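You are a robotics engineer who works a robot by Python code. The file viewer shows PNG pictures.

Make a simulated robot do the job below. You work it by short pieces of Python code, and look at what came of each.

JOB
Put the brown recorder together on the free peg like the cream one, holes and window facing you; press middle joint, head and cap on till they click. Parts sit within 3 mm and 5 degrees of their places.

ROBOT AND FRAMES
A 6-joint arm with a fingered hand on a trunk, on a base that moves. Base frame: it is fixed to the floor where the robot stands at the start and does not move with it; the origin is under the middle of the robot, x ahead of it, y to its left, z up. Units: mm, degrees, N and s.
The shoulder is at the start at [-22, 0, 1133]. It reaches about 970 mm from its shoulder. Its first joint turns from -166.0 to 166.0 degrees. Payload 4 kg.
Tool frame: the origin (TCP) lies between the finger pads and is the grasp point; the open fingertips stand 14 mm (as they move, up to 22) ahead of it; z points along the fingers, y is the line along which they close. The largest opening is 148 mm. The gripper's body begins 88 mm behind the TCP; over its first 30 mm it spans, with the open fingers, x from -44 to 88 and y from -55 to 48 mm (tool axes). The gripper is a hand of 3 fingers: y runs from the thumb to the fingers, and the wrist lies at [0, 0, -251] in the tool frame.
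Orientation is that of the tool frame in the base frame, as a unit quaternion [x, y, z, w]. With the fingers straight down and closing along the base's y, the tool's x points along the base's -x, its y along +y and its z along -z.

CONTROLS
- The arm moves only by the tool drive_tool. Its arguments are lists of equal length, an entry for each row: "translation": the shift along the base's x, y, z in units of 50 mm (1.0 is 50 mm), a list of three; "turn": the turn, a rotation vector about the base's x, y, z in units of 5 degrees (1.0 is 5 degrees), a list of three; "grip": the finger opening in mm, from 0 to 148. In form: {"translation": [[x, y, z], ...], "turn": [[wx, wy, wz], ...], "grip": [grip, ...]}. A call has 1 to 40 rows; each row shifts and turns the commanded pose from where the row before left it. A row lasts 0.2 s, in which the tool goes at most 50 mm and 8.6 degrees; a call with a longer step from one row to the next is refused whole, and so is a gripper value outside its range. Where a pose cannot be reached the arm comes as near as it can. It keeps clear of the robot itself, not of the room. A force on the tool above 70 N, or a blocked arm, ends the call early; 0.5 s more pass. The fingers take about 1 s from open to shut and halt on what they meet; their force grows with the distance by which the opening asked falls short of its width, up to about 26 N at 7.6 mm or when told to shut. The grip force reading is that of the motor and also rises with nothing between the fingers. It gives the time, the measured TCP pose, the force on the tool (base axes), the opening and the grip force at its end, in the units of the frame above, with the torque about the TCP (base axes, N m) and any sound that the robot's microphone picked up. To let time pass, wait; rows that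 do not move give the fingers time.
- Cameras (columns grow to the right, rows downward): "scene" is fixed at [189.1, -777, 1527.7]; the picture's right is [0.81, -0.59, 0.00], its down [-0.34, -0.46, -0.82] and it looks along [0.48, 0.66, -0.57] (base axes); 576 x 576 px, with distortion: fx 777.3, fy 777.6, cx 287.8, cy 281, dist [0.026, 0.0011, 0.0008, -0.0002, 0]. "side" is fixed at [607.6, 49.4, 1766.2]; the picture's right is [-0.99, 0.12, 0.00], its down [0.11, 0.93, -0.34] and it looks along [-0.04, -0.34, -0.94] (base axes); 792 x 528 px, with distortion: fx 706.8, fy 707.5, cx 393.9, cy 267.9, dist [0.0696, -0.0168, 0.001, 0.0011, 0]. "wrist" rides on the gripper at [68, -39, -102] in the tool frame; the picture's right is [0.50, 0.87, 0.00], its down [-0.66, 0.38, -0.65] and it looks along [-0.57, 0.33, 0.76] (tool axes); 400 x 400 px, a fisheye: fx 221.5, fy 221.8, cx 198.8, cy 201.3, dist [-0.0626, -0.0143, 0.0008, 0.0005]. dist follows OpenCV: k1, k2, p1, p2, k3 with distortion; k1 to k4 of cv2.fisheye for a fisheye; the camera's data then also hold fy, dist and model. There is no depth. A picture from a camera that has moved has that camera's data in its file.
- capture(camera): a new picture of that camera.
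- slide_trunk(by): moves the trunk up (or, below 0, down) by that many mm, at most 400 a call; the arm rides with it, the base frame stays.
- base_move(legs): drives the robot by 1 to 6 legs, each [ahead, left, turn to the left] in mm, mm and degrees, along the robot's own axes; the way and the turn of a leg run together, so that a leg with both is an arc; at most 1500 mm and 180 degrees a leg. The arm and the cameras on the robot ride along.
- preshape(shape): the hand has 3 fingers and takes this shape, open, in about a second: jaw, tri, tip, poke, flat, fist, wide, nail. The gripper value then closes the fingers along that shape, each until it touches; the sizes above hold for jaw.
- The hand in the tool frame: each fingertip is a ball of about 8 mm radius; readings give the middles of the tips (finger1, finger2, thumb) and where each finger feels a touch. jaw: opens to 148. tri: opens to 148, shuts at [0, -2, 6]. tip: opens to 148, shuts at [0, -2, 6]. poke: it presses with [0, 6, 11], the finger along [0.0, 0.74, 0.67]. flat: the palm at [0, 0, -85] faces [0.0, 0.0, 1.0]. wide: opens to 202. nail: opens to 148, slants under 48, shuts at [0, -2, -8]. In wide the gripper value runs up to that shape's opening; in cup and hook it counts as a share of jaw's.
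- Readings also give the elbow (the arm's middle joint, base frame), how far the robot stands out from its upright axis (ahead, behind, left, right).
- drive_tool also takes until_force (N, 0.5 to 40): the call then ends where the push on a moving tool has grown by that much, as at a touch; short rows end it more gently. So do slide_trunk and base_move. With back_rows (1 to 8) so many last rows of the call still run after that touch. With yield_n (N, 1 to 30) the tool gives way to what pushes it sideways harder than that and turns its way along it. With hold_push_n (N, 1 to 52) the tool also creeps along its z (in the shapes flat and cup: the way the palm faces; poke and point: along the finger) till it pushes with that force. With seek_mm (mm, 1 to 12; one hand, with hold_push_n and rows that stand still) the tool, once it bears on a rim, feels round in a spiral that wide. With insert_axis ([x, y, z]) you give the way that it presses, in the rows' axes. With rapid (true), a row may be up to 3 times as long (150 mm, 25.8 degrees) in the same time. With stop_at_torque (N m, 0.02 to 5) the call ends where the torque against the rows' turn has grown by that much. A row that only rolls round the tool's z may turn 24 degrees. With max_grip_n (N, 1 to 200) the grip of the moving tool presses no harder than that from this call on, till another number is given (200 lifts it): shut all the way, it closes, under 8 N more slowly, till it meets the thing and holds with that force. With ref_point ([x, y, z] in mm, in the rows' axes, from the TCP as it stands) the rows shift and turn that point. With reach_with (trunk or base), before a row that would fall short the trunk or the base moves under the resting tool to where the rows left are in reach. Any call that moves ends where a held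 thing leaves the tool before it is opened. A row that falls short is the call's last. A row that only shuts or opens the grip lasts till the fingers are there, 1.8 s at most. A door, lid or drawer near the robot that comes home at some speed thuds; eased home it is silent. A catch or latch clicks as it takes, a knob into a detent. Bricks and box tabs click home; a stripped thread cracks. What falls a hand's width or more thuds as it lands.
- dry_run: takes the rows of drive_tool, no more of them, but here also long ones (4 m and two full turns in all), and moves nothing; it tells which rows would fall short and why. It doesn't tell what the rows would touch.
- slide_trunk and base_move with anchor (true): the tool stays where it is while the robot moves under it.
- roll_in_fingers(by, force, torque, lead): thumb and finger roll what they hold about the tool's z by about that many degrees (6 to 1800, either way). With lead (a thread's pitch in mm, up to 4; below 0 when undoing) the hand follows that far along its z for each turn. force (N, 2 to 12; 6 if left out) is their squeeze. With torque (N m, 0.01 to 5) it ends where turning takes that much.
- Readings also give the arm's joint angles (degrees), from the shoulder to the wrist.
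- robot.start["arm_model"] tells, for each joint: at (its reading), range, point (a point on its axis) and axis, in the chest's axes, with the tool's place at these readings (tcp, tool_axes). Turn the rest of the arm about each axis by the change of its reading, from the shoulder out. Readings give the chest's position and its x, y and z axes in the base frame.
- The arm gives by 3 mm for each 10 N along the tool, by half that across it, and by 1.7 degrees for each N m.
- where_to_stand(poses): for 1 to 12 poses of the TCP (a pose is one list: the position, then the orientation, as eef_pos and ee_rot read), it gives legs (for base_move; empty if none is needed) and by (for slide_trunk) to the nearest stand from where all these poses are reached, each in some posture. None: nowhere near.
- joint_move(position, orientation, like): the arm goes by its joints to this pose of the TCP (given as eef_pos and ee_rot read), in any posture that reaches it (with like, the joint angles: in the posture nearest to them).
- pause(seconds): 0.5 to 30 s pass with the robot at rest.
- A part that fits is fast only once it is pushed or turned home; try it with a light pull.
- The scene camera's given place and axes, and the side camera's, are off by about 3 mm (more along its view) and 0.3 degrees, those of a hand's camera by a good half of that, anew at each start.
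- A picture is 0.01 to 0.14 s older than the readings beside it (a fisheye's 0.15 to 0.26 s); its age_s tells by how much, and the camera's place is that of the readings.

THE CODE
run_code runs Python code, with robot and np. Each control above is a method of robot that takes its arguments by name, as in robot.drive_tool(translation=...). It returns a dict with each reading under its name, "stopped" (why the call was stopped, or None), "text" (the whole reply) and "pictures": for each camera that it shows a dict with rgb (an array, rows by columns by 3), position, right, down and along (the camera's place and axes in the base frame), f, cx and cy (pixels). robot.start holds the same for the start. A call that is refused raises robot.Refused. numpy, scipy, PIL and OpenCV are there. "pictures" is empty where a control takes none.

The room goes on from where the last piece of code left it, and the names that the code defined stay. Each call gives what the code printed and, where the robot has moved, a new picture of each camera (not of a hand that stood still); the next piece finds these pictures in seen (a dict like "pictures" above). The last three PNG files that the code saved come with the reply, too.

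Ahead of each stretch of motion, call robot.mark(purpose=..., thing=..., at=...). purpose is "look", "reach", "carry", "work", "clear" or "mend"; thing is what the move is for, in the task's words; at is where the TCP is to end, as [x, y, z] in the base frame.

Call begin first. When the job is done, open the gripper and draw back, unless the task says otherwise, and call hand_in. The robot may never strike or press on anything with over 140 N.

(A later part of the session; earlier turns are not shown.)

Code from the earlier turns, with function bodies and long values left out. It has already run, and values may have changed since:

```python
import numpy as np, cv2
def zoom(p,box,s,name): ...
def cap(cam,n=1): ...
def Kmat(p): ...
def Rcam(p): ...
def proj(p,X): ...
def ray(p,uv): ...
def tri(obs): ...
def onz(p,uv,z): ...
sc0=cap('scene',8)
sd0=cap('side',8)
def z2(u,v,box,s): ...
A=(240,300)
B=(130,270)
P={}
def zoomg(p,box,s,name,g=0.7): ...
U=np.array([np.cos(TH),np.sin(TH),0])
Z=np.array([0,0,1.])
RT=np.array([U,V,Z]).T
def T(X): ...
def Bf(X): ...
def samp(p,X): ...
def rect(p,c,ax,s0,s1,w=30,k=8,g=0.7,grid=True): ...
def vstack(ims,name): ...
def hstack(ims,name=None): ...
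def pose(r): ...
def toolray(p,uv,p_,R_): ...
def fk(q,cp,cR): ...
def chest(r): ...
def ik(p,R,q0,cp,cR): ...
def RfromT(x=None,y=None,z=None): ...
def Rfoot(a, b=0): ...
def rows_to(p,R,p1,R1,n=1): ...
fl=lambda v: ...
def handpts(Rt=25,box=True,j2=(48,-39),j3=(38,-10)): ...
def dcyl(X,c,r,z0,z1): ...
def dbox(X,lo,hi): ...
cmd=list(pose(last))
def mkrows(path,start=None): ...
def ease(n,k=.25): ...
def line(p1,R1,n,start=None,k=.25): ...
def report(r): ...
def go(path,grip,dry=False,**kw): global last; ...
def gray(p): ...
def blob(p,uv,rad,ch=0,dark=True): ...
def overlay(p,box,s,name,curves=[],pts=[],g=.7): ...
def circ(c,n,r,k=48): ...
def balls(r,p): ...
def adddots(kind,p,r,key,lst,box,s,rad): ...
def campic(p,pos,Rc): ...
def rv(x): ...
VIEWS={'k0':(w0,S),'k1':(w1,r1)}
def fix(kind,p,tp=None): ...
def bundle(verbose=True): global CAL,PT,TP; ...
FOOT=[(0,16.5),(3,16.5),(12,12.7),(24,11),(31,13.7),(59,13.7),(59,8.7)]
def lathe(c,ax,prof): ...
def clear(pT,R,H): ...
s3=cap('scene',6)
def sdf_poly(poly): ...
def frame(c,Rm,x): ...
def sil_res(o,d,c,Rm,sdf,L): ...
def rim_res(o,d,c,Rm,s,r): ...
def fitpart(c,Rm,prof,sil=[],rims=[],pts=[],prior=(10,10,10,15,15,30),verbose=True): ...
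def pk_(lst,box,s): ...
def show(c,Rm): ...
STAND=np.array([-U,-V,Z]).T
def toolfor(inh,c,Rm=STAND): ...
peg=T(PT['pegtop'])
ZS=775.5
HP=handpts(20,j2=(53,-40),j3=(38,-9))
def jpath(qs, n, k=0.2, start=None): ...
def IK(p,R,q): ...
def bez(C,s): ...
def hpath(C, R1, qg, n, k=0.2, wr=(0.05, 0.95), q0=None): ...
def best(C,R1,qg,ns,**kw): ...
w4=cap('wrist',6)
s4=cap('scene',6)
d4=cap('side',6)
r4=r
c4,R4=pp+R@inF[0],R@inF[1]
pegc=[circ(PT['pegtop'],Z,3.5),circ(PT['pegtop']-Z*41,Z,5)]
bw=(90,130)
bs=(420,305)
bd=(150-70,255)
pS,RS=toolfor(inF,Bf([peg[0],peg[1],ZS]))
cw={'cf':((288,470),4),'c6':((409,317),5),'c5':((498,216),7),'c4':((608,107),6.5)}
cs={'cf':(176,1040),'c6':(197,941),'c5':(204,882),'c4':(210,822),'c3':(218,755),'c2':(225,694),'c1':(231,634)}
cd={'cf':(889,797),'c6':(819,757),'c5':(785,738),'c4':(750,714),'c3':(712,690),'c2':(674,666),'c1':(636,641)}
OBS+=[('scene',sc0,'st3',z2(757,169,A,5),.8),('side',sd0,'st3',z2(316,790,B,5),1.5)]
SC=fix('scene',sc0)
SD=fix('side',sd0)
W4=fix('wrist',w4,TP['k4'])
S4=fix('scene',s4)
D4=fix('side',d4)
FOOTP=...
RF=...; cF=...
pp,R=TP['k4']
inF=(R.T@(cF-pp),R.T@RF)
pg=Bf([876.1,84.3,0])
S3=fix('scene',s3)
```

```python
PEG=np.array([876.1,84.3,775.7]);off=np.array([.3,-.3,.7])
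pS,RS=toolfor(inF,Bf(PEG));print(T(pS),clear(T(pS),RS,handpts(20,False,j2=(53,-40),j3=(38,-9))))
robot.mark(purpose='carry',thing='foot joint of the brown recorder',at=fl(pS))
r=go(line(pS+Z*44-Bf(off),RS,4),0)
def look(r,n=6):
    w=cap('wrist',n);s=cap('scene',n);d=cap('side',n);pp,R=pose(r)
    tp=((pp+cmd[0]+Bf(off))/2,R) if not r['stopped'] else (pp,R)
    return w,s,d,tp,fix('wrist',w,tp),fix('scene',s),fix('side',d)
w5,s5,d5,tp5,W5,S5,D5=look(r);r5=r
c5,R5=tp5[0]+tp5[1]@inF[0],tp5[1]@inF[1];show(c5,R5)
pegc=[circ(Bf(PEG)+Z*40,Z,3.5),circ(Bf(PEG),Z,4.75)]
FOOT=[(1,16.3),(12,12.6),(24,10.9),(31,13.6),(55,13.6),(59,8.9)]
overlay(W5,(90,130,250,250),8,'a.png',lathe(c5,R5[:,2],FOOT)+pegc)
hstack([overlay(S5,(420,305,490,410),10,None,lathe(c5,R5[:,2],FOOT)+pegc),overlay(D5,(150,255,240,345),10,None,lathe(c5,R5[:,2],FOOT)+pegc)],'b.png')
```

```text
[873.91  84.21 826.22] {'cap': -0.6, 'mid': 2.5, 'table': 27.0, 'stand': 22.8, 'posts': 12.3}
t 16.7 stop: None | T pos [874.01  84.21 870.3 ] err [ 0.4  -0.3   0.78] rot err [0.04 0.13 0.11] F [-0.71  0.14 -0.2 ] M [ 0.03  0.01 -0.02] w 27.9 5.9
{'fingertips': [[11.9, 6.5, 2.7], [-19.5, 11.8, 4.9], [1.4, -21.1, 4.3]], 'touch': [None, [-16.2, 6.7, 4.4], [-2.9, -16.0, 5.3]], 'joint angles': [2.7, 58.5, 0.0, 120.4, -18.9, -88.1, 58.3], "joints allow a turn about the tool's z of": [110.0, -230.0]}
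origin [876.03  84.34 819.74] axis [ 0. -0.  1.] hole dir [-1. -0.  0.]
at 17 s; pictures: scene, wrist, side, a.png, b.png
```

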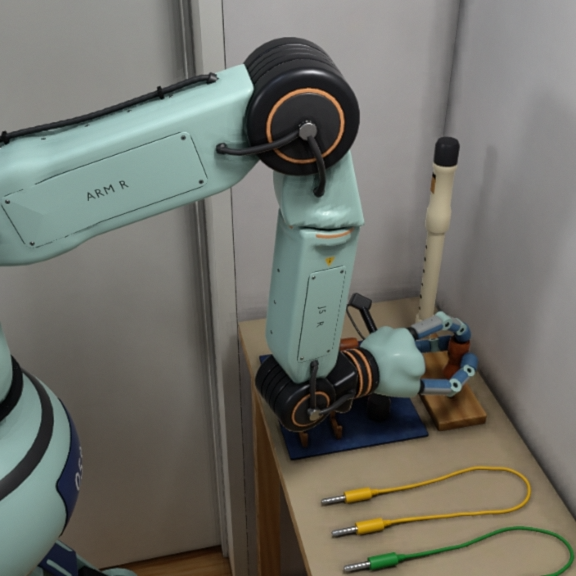

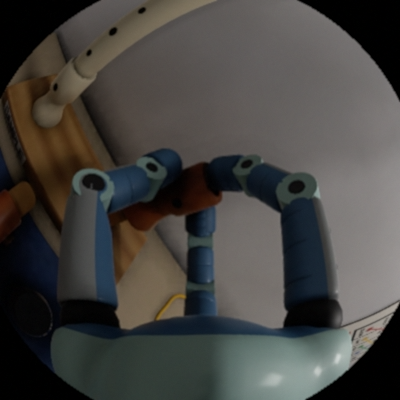

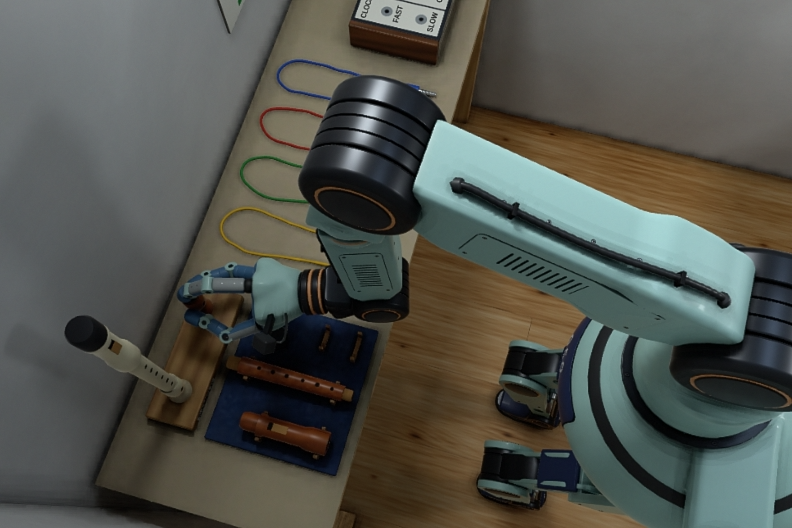

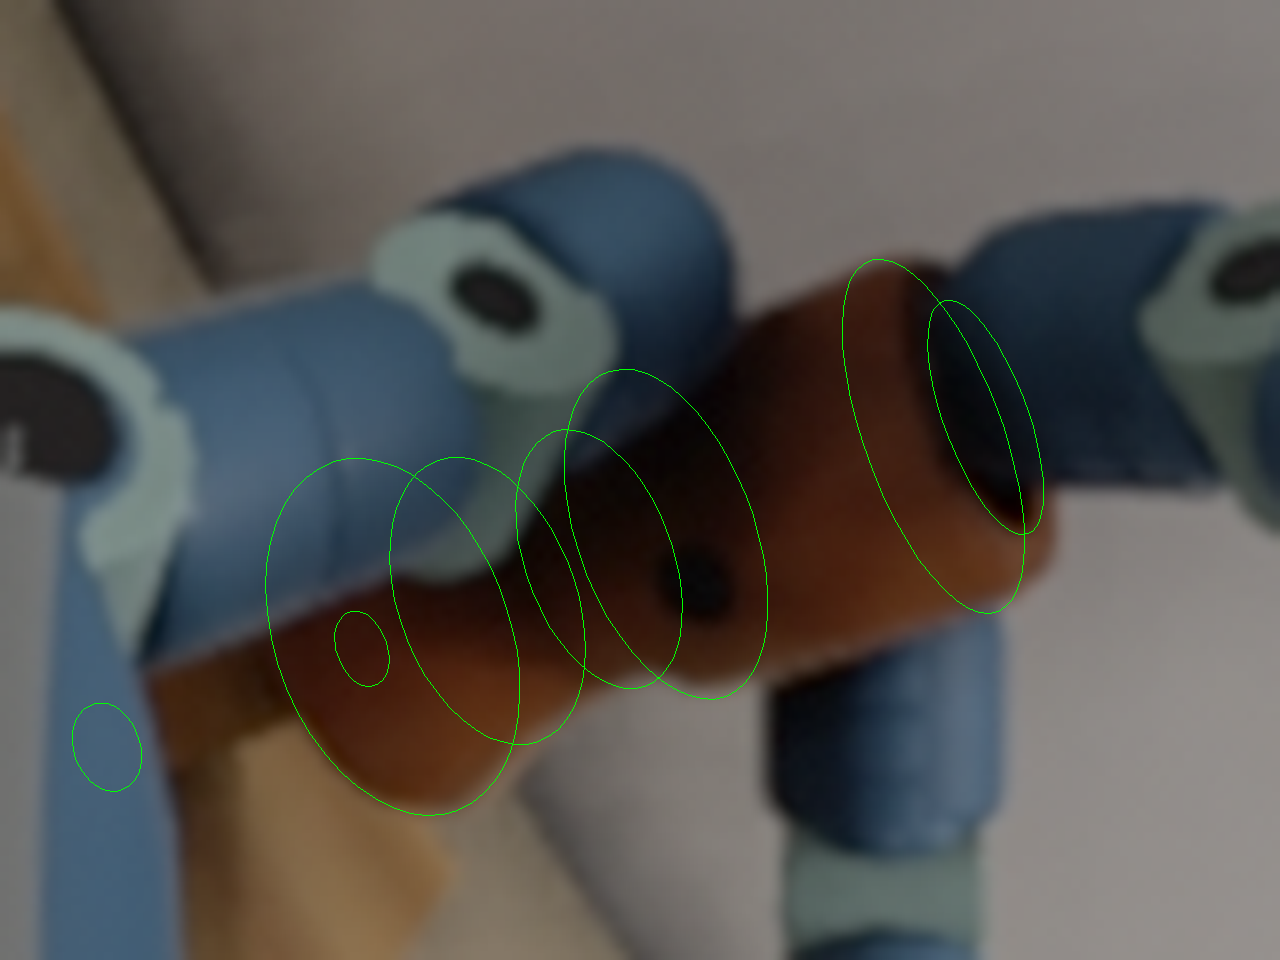

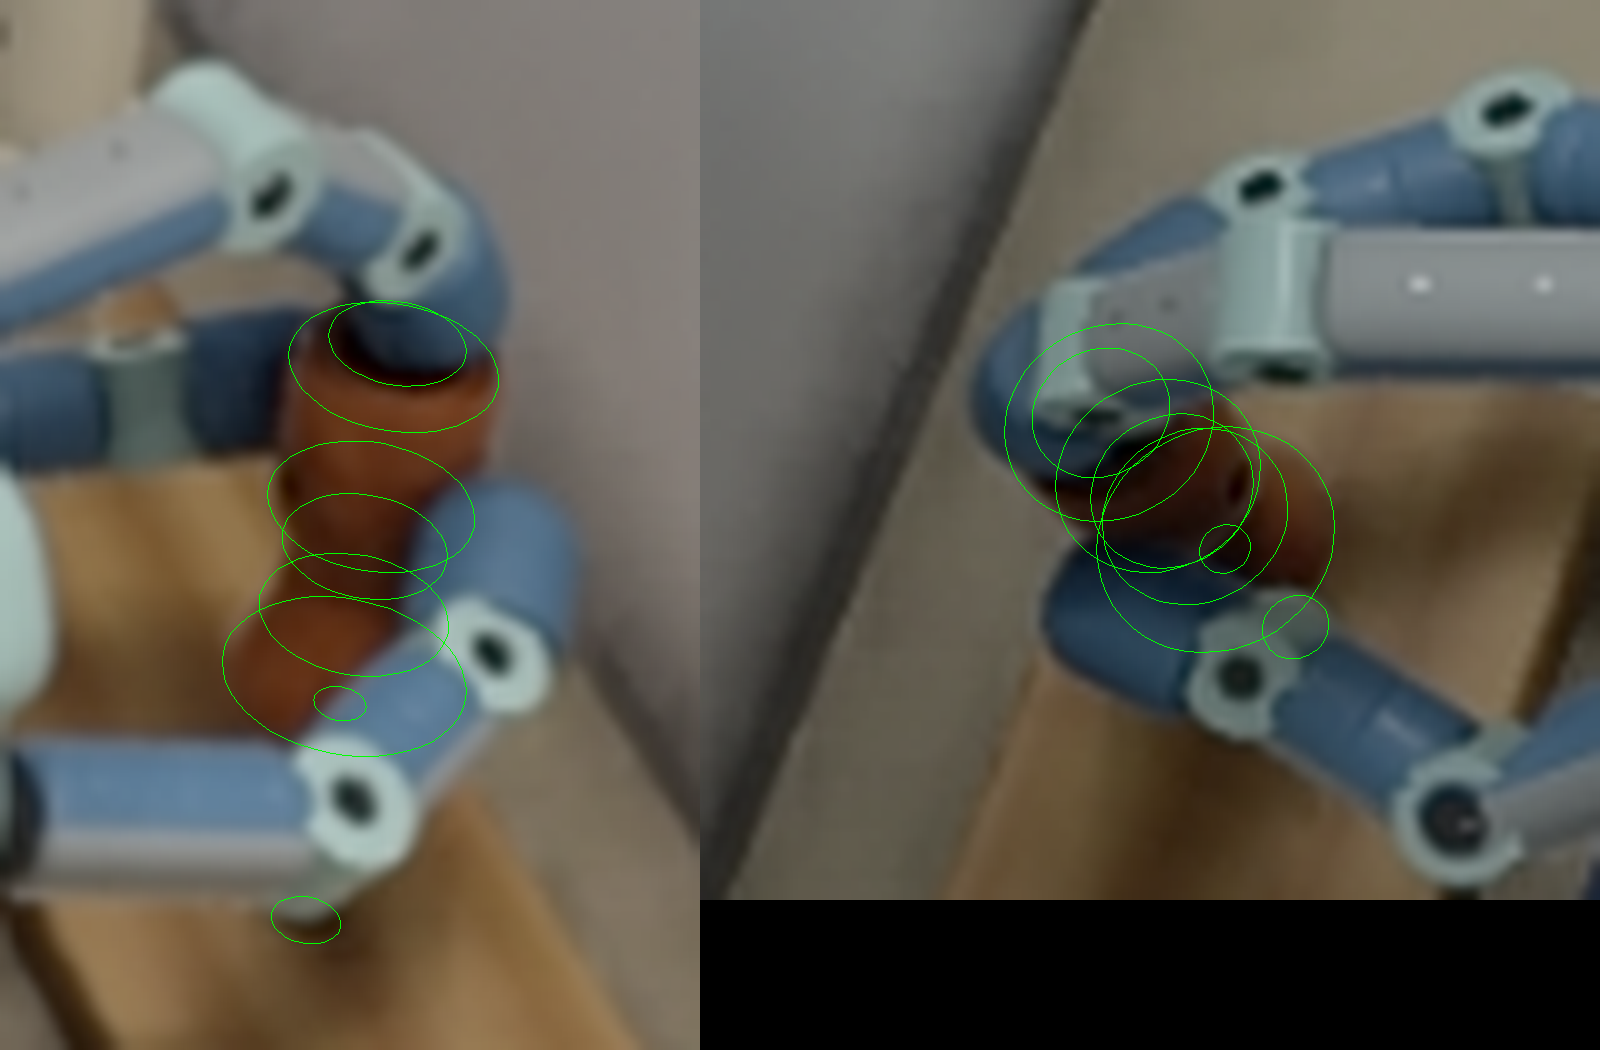

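```python
r=go(line(cmd[0]-Z*40.5,RS,9,k=0),0,until_force=3)
w6,s6,d6,tp6,W6,S6,D6=look(r);r6=r
c6,R6=tp6[0]+tp6[1]@inF[0],tp6[1]@inF[1];show(c6,R6)
overlay(W6,(90,130,250,250),8,'a.png',lathe(c6,R6[:,2],FOOT))
hstack([overlay(S6,(340,320,490,450),6,None,lathe(c6,R6[:,2],FOOT)),overlay(D6,(170,265,280,385),6,None,lathe(c6,R6[:,2],FOOT))],'b.png')
```

```text
t 18.9 stop: None | T pos [873.68  83.42 828.7 ] err [ 0.07 -1.09 -0.32] rot err [-0.04  0.12  0.2 ] F [-0.14  1.89  0.1 ] M [ 0.01 -0.01  0.01] w 27.9 5.4
{'fingertips': [[11.3, 6.9, 2.1], [-19.5, 11.8, 4.9], [-0.2, -21.3, 5.8]], 'touch': [None, [-16.4, 6.9, 5.6], [-3.2, -16.0, 5.2]], 'joint angles': [2.7, 65.1, 0.0, 115.7, -19.0, -89.9, 57.7], "joints allow a turn about the tool's z of": [110.0, -230.0]}
origin [875.88  83.88 778.69] axis [0. 0. 1.] hole dir [-1. -0.  0.]
at 19 s; pictures: scene, wrist, side, a.png, b.png
```

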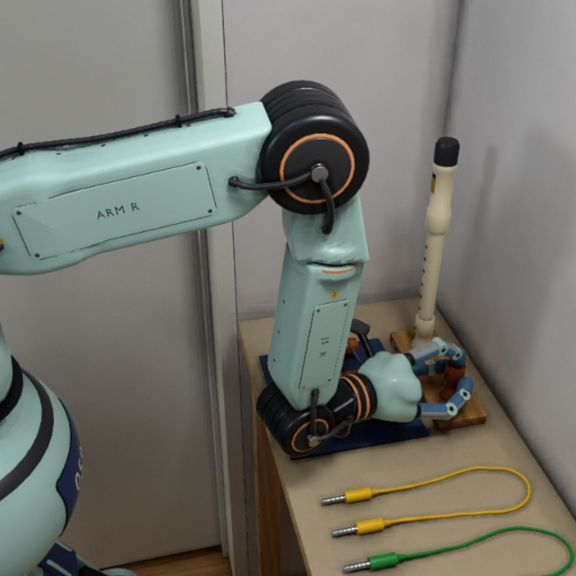

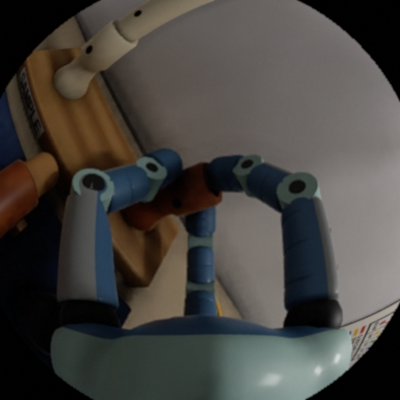

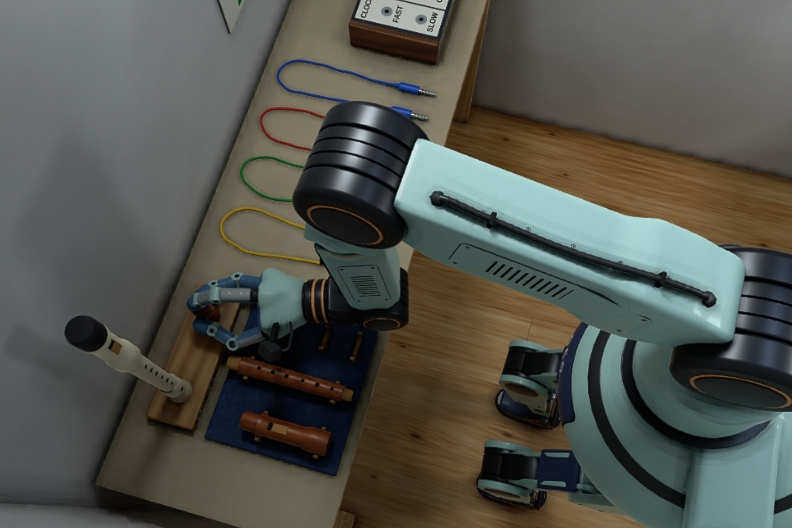

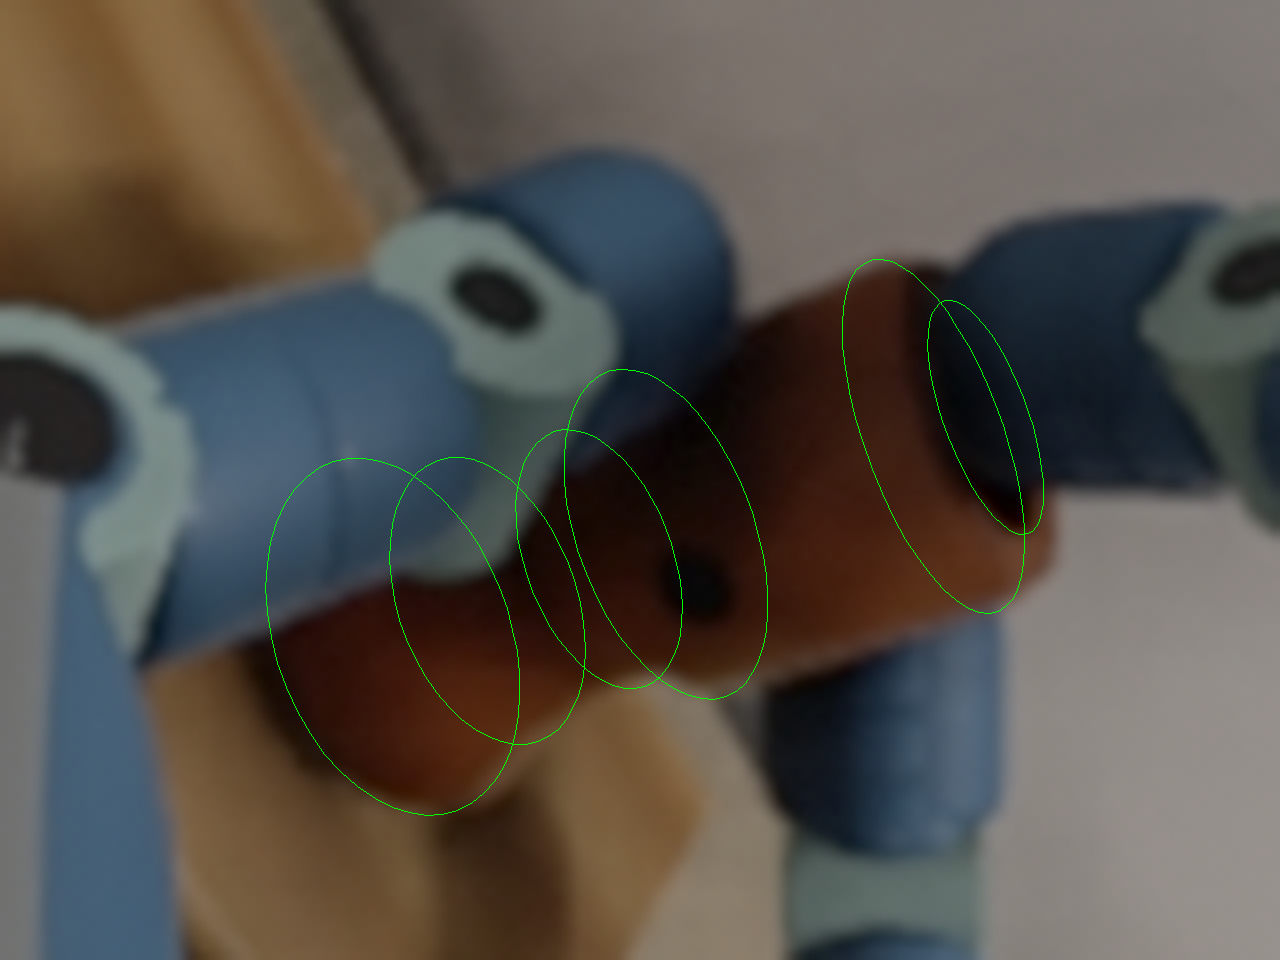

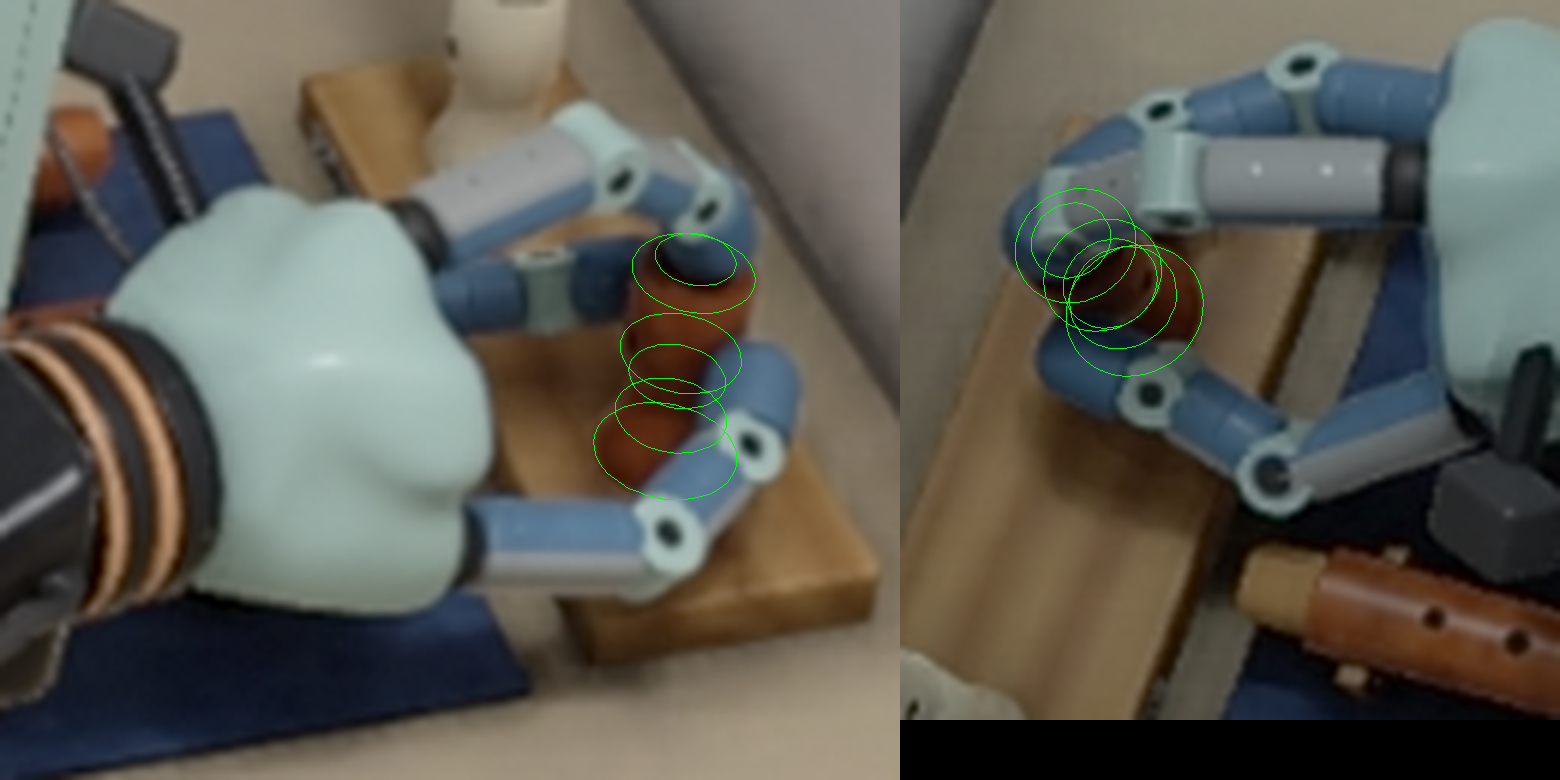

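```python
robot.mark(purpose='clear',thing='foot joint of the brown recorder',at=fl(cmd[0]))
r=go([(cmd[0],cmd[1])],52)
w7,s7,d7,tp7,W7,S7,D7=look(r);r7=r
ft=lathe(Bf(PEG),Z,FOOT);hp=[Bf(PEG)-U*13.7+Z*38.5]
overlay(W7,(90,130,250,250),8,'a.png',ft,hp)
hstack([overlay(S7,(420,335,490,425),10,None,ft,hp),overlay(D7,(165,270,245,350),10,None,ft,hp)],'b.png')
```

```text
t 20.0 stop: None | T pos [873.85  82.51 829.6 ] err [ 0.24 -2.    0.58] rot err [0.11 0.14 0.03] F [-0.43  0.25  0.1 ] M [-0.01  0.02  0.  ] w 51.5 0.1
{'mean force': [0.14, 0.73, 0.24], 'fingertips': [[28.5, 16.3, 5.4], [-28.8, 17.0, 6.2], [0.0, -34.2, 5.8]], 'joint angles': [2.8, 65.1, 0.0, 115.8, -19.0, -89.9, 57.7], "joints allow a turn about the tool's z of": [110.0, -230.0]}
at 20 s; pictures: scene, wrist, side, a.png, b.png
```

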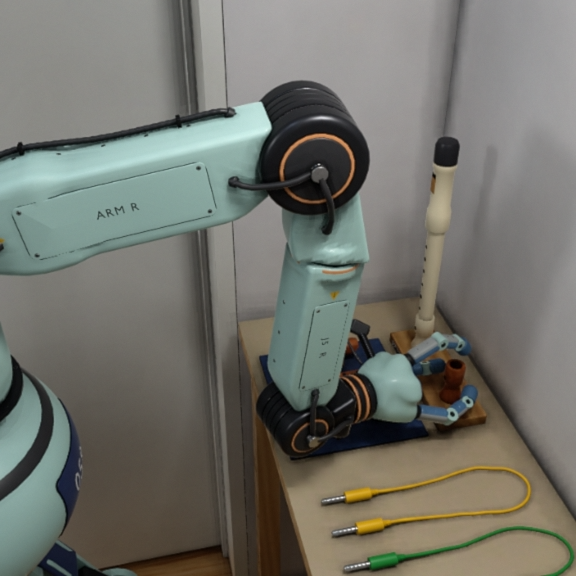

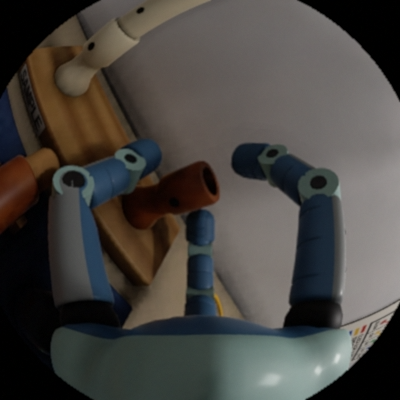

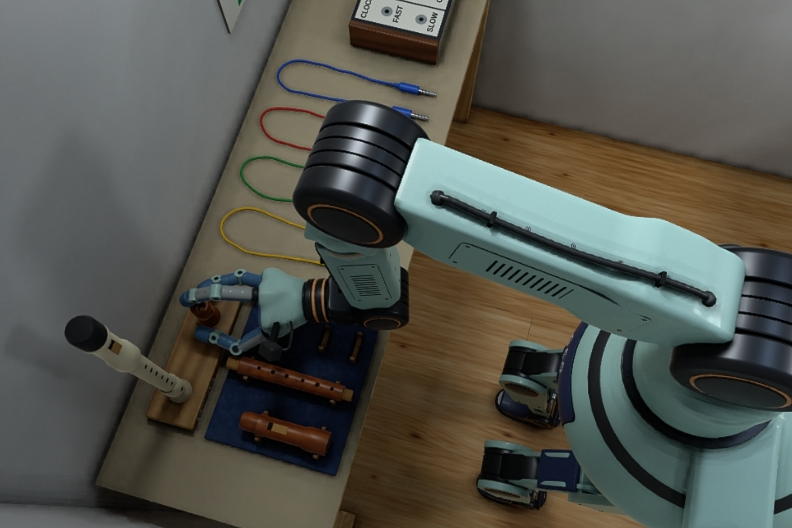

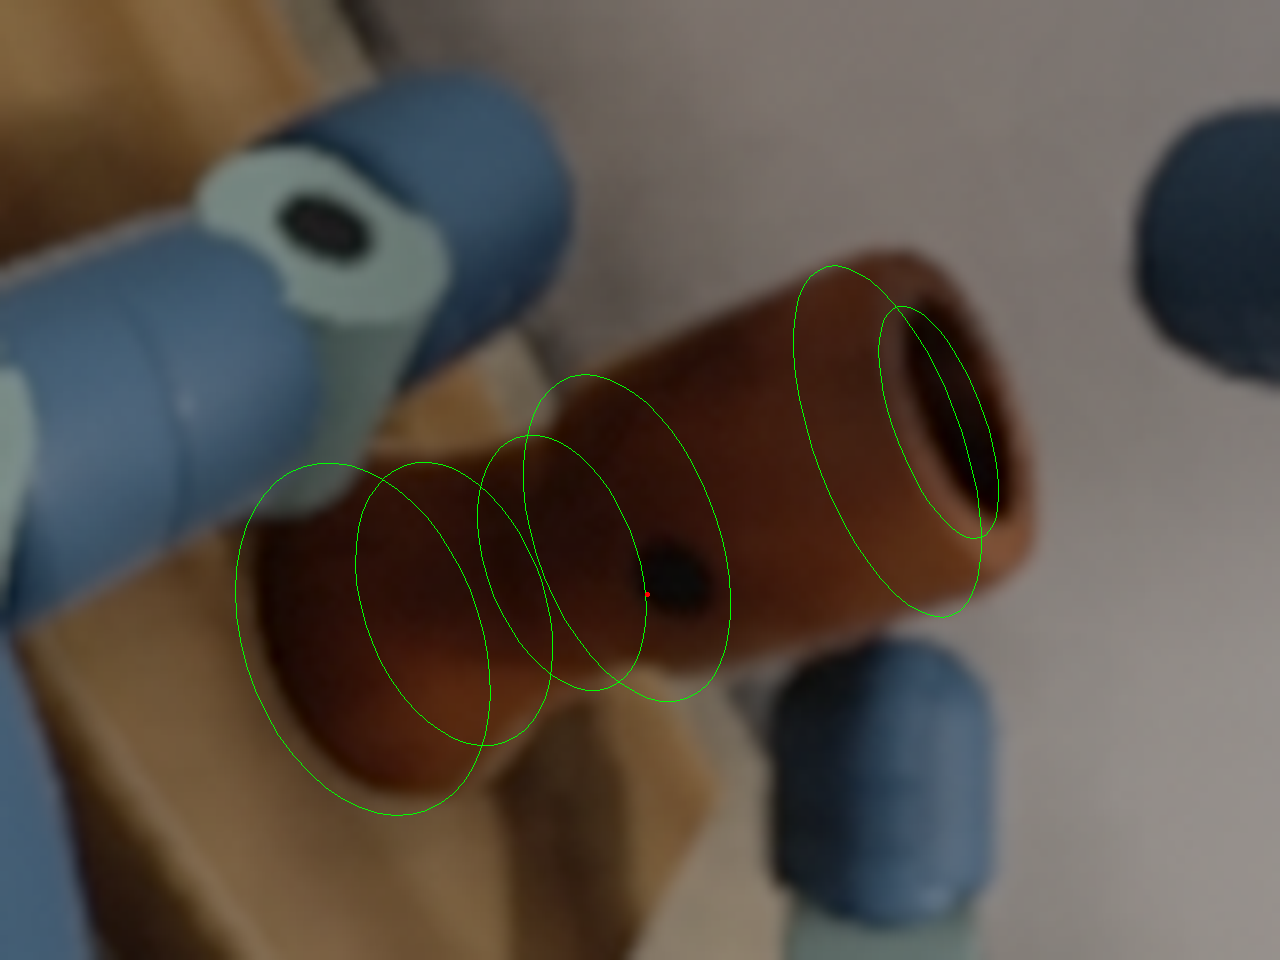

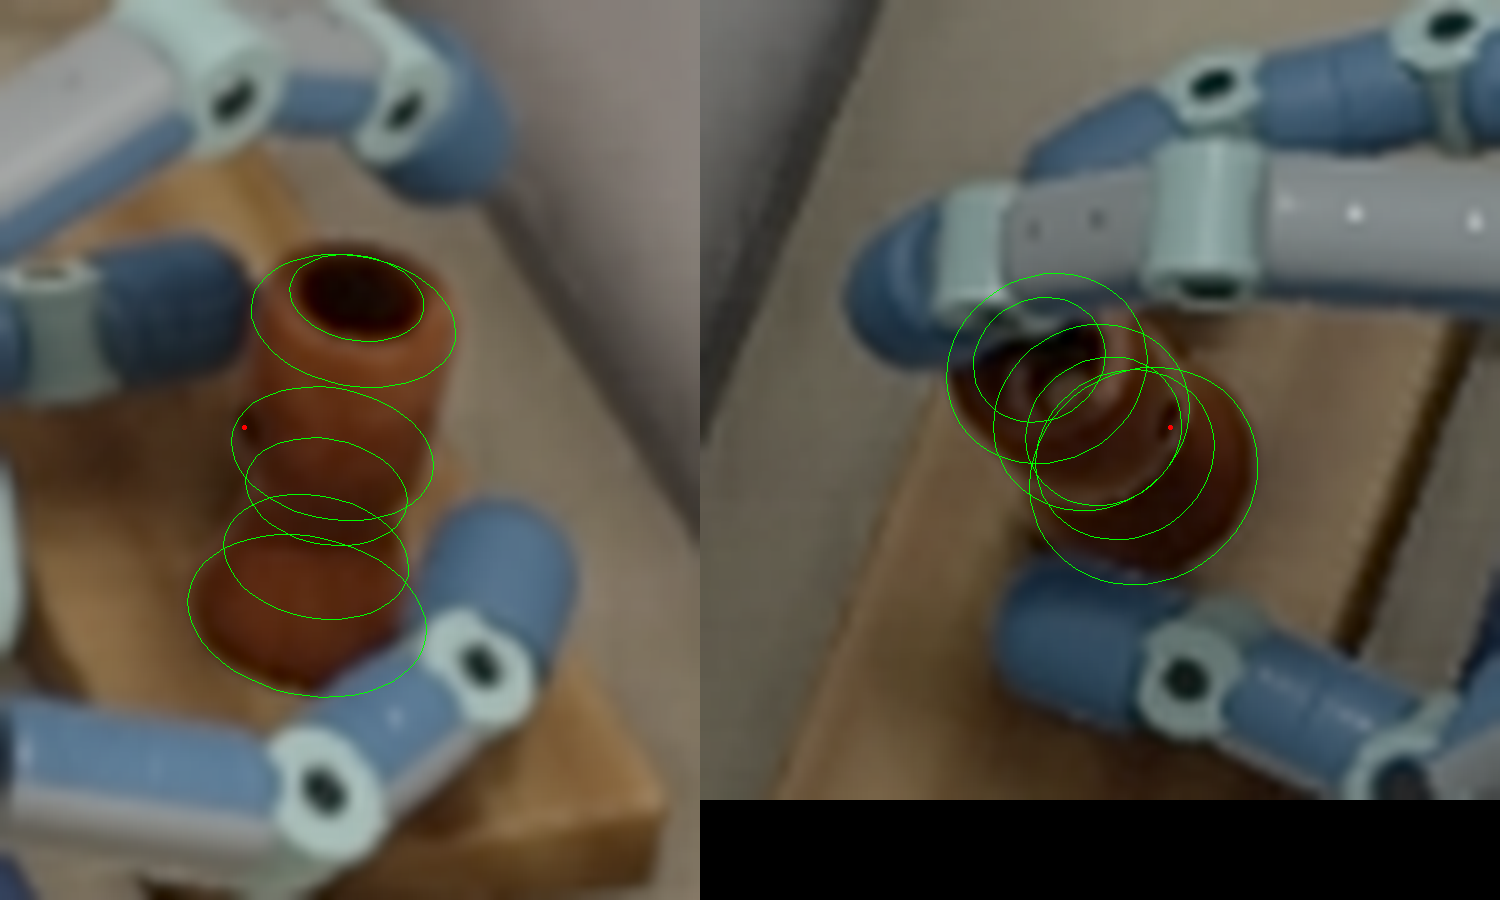

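```python
VIEWS['k7']=(w7,r7)
for k,rad in(('cf',4.5),('c6',5.5)):
    u0=proj(W7,PT[k])[0];c=blob(w7,u0,rad);print(k,u0,c);OBS.append(('wrist',w7,k,c,.4))
bw=(90,130);bs=(420,335);bd=(165-70,270)
for k,uw,rad,ud in[('thj3b',z2(325,228,bw,8),7.5,(1187,680))]:
    a=blob(w7,uw,rad,ch=1);b=blob(d7,z2(*ud,bd,10),3.5,ch=1);P[k],e=tri([(W7,a),(D7,b)]);print(e);OBS+=[('wrist',w7,k,a,.6),('side',d7,k,b,.35)]
bundle(False);print(CAL,T(TP['k7'][0]),T(tp7[0]))
W7=fix('wrist',w7,TP['k7']);S7=fix('scene',s7);D7=fix('side',d7)
hw=blob(w7,z2(674,578,bw,8),7);hd=blob(d7,z2(1167,422,bd,10),2.5);print(hw-z2(674,578,bw,8),hd-z2(1167,422,bd,10))
cF,RF=fitpart(Bf(PEG),STAND,FOOTP,
 sil=[(W7,pk_([(620,362),(720,318),(820,272),(890,247),(965,295),(1015,400),(1037,520),(990,595),(900,628),(780,664),(710,678),(590,693),(520,755),(410,795),(310,745),(262,630),(450,447),(520,447)],bw,8),.4),
      (S7,pk_([(250,370),(238,430),(235,500),(192,600),(458,320),(445,390),(435,440),(350,242),(420,258)],bs,10),.6),
      (D7,pk_([(1255,470),(1235,530),(1215,385),(955,400)],bd,10),.6)],
 rims=[(W7,pk_([(905,340),(935,440),(990,512),(1012,480),(985,375),(930,295)],bw,8),59,8.6,.5),(S7,pk_([(298,288),(325,325),(380,335),(425,305),(400,265),(340,255)],bs,10),59,8.6,.7)],
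 pts=[(W7,hw,(13.7,0,38.5),.3),(D7,hd,(13.7,0,38.5),.5)],prior=(10,10,10,.3,.3,30))
show(cF,RF);print('yaw',np.degrees(np.arctan2(-T(RF[:,0])[1],-T(RF[:,0])[0])))
overlay(W7,(90,130,250,250),8,'a.png',lathe(cF,RF[:,2],FOOT),[cF+RF@np.array([13.7,0,38.5])])
```

```text
cf [89.49 47.75] [90.76 45.82]
c6 [137.84  11.76] [139.9    9.94]
[array([0.33, 0.34]), array([-0.03,  0.17])]
{'scene': array([ 2.11,  1.04, -1.85,  0.22, -0.08,  0.03]), 'side': array([ 0.82,  0.81, -0.48, -0.02, -0.05,  0.  ]), 'wrist': array([-0.18, -0.51, -0.69, -0.04, -0.12, -0.14])} [873.56  82.45 829.52] [873.88  83.36 829.66]
[-0.13  0.1 ] [ 0.13 -0.54]
[-1.8 -1.6 -1.   0.8 -0.4 -0.9 -0.7  0.2  0.1 -0.2 -1.7 -0.2  2.6 -2.2 -0.  -1.2  0.3 -3.2]
[-0.9 -0.3  1.7 -0.1 -0.4 -1.4 -1.7 -1.1 -0.3]
[-0.3  0.8 -1.5 -1. ]
[-0.2  0.6  1.1  1.2  1.3 -0.4]
[ 0.2  0.1  0.5  0.3 -0.2  0.2]
[-0.5  0.9]
[0.2 0.8]
sd [0.24 0.25 0.22 0.26 0.25 1.68]
origin [876.06  83.3  777.4 ] axis [ 0. -0.  1.] hole dir [-1. -0.  0.]
yaw 0.15221453671711774
at 20 s; pictures: a.png
```

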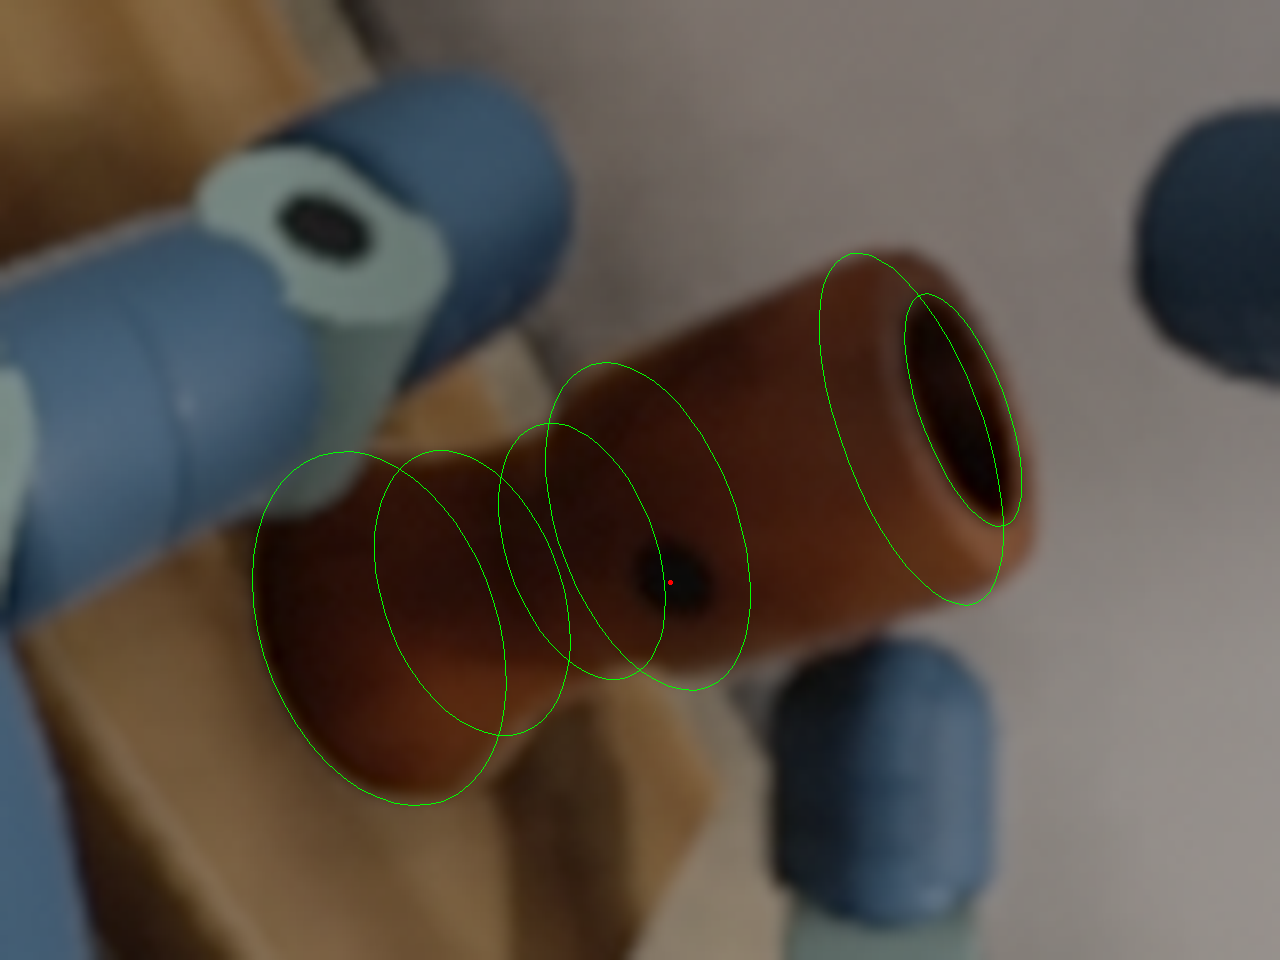

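```python
print({k:T(PT[k]) for k in('h1','h6','captop','win','pegtop','cf')})
FOOTC=cF.copy()
Rtop=RfromT(x=[1,0,0],z=[0,0,-1])
OBST={'cap':lambda X:dcyl(X,(771.5,85.8),15,750,795),'mid':lambda X:dbox(X,(642,126.5,750),(824,150,799.5)),'head':lambda X:dbox(X,(655,192,750),(780,224.5,803.5)),
 'table':lambda X:dbox(X,(616,-800,700),(943,337,765)),'stand':lambda X:dbox(X,(841,41,750),(910,239,777.5)),'cream':lambda X:dcyl(X,(876.2,194.5),17,750,1116),
 'own':lambda X:dcyl(X,(876.1,83.5),14,750,836.5),'wall':lambda X:945-X[:,0],'lwall':lambda X:360-X[:,1]}
def hand(w):
    Rt=8+w/2;return handpts(Rt,False,j2=(np.interp(Rt,[20,31,82],[54,58,67]),-40.5),j3=(np.interp(Rt,[20,31,82],[38,46,79]),-9))
def pclear(path,w,skip=()):
    out={}
    for i,(p,R) in enumerate(path):
        H=hand(w if np.isscalar(w) else w[i]);X=T(p)+H[:,:3]@(RT.T@R).T
        for k,f in OBST.items():
            if k in skip:continue
            d=round(float((f(X)-H[:,3]).min()),1)
            if k not in out or d<out[k][0]:out[k]=(d,i)
    return out
midO=np.array([655.7,138.3,787.3])   # shoulder of the lower tenon, on the axis
pkM=midO+[55,0,0]-T(Rtop@np.array([0,-6.9,6]));print(pkM)
pre=Bf(pkM+[0,0,42])
path,qq=best([cmd[0],cmd[0]+Z*85-U*45,pre+Z*85+U*15,pre],Rtop,[-10,40,0,110,0,25,100],(17,18,19),wr=(.08,.95))
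for (p,R),q in zip(path,qq):print(T(p),q)
print(pclear(path,56));print(pclear([(Bf(pkM),Rtop)],56))
go(path,56,dry=True)
```

```text
{'h1': array([776.88, 137.82, 799.9 ]), 'h6': array([671.78, 137.99, 798.68]), 'captop': array([771.57,  85.62, 795.  ]), 'win': array([735.83, 207.83, 801.49]), 'pegtop': array([875.82,  83.86, 816.82]), 'cf': array([862.19, 194.03, 816.43])}
[710.7 131.4 793.3]
[870.39  84.59 834.8 ] [  2.31  64.     0.   117.02 -18.39 -89.99  57.65]
[862.96  85.22 846.27] [  2.28  61.84   0.   119.77 -18.39 -89.99  57.65]
[850.8   87.19 861.01] [  2.05  57.95   0.   124.15 -18.16 -88.18  58.44]
[837.21  90.28 873.43] [  1.43  52.27   0.   128.96 -17.4  -82.23  61.02]
[824.69  93.68 882.05] [  0.51  46.55   0.   132.58 -16.4  -74.31  64.46]
[812.75  97.28 888.19] [ -0.69  41.08   0.   135.   -15.26 -65.22  68.41]
[801.21 100.99 892.41] [ -2.12  36.09   0.   136.3  -14.02 -55.39  72.68]
[790.09 104.75 894.95] [ -3.71  31.82   0.   136.55 -12.73 -45.18  77.11]
[779.39 108.49 895.96] [ -5.35  28.42   0.   135.88 -11.42 -34.87  81.58]
[769.15 112.15 895.55] [ -6.94  25.99   0.   134.39 -10.14 -24.7   86.  ]
[759.35 115.7  893.75] [ -8.41  24.59   0.   132.22  -8.89 -14.82  90.29]
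[749.93 119.13 890.48] [ -9.71  24.18   0.   129.49  -7.7   -5.37  94.39]
[740.81 122.42 885.53] [-10.81  24.74   0.   126.32  -6.57   3.56  98.27]
[731.88 125.57 878.34] [-11.71  26.22   0.   122.86  -5.53  11.81 101.85]
[723.   128.52 867.59] [-12.43  28.61   0.   119.36  -4.63  18.92 104.94]
[715.88 130.56 853.88] [-12.85  31.24   0.   117.    -4.15  22.75 106.6 ]
[712.01 131.31 841.59] [-13.01  33.12   0.   116.23  -4.1   23.13 106.77]
[710.7 131.4 835.3] [-13.03  34.08   0.   115.85  -4.1   23.13 106.77]
{'cap': (5.9, 0), 'mid': (2.8, 0), 'head': (27.6, 17), 'table': (34.0, 0), 'stand': (24.9, 0), 'cream': (52.2, 0), 'own': (5.3, 1), 'wall': (54.5, 0), 'lwall': (158.6, 17)}
{'cap': (5.7, 0), 'mid': (5.1, 0), 'head': (1.4, 0), 'table': (14.3, 0), 'stand': (82.1, 0), 'cream': (62.4, 0), 'own': (91.9, 0), 'wall': (145.3, 0), 'lwall': (158.6, 0)}
18 rows, max step 19.212536808623764 7.511738240354847 every row is in reach
fingertips at the last pose, as now bent (base frame): [[725.0, -179.0, 830.0], [672.0, -158.0, 830.0], [719.0, -122.0, 830.0]]
at 20 s; pictures: scene, wrist, side
```

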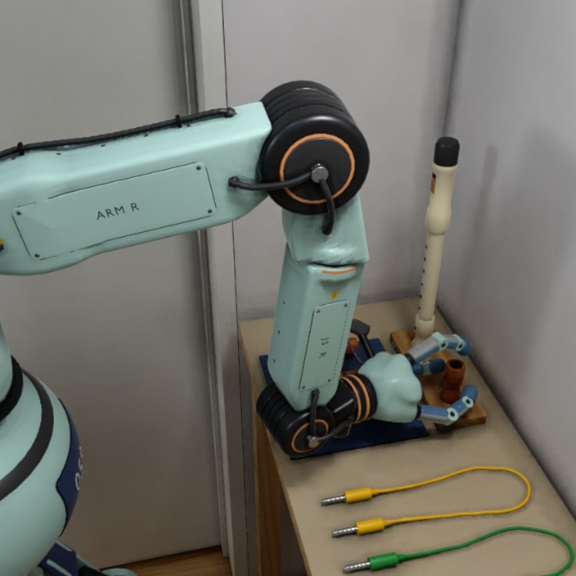

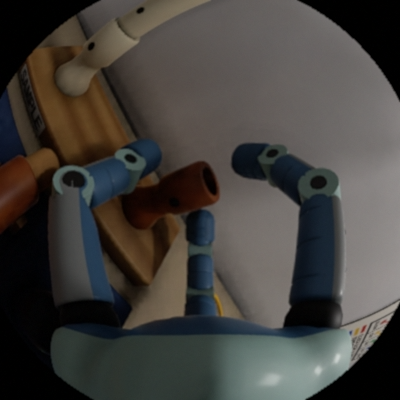

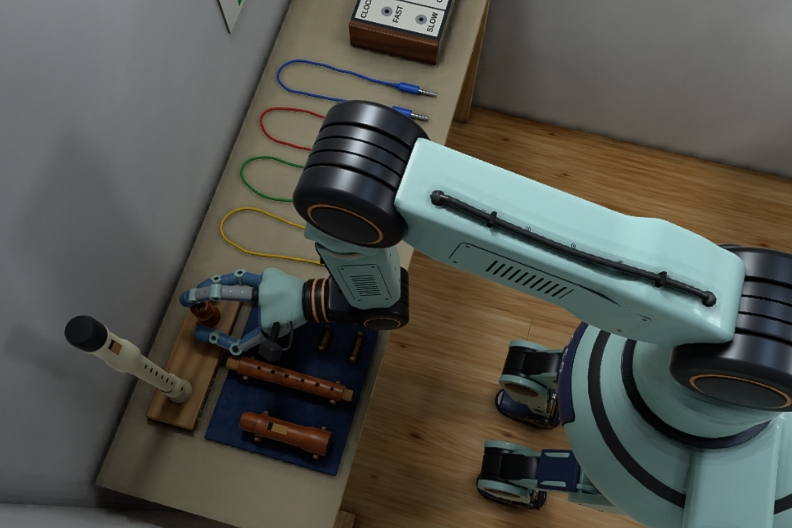

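```python
robot.mark(purpose='reach',thing='middle joint',at=fl(Bf(pkM)))
r=go(path,52)
def look(r,n=6):
    w=cap('wrist',n);s=cap('scene',n);d=cap('side',n);tp=pose(r)
    return w,s,d,tp,fix('wrist',w,tp),fix('scene',s),fix('side',d)
w8,s8,d8,tp8,W8,S8,D8=look(r);r8=r
MID=[(-13.5,8.3),(0,8.3),(0,10.7),(75,11.3),(151.5,12),(151.5,9.5),(168.5,9.5)]
overlay(W8,(0,0,400,400),3,'a.png',lathe(Bf(midO),U,MID),[PT[k] for k in('h1','h2','h3','h4','h5','h6','captop','win')])
ft=lathe(FOOTC,Z,FOOT);hp=[FOOTC-U*13.7+Z*38.5]
hstack([overlay(S8,(420,335,490,425),10,None,[],hp),overlay(D8,(165,270,245,350),10,None,[],hp)],'b.png')
```

```text
t 24.1 stop: None | T pos [710.82 130.19 836.  ] err [ 0.12 -1.21  0.7 ] rot err [ 0.16 -0.2  -0.26] F [ 0.34 -0.29  0.  ] M [ 0.04 -0.01 -0.02] w 52.0 0.1
{'fingertips': [[29.2, 17.4, 6.2], [-28.8, 17.0, 6.2], [0.0, -34.2, 5.8]], 'joint angles': [-12.8, 34.0, 0.0, 116.1, -3.8, 22.7, 106.4], "joints allow a turn about the tool's z of": [60.0, -280.0]}
at 24 s; pictures: scene, wrist, side, a.png, b.png
```

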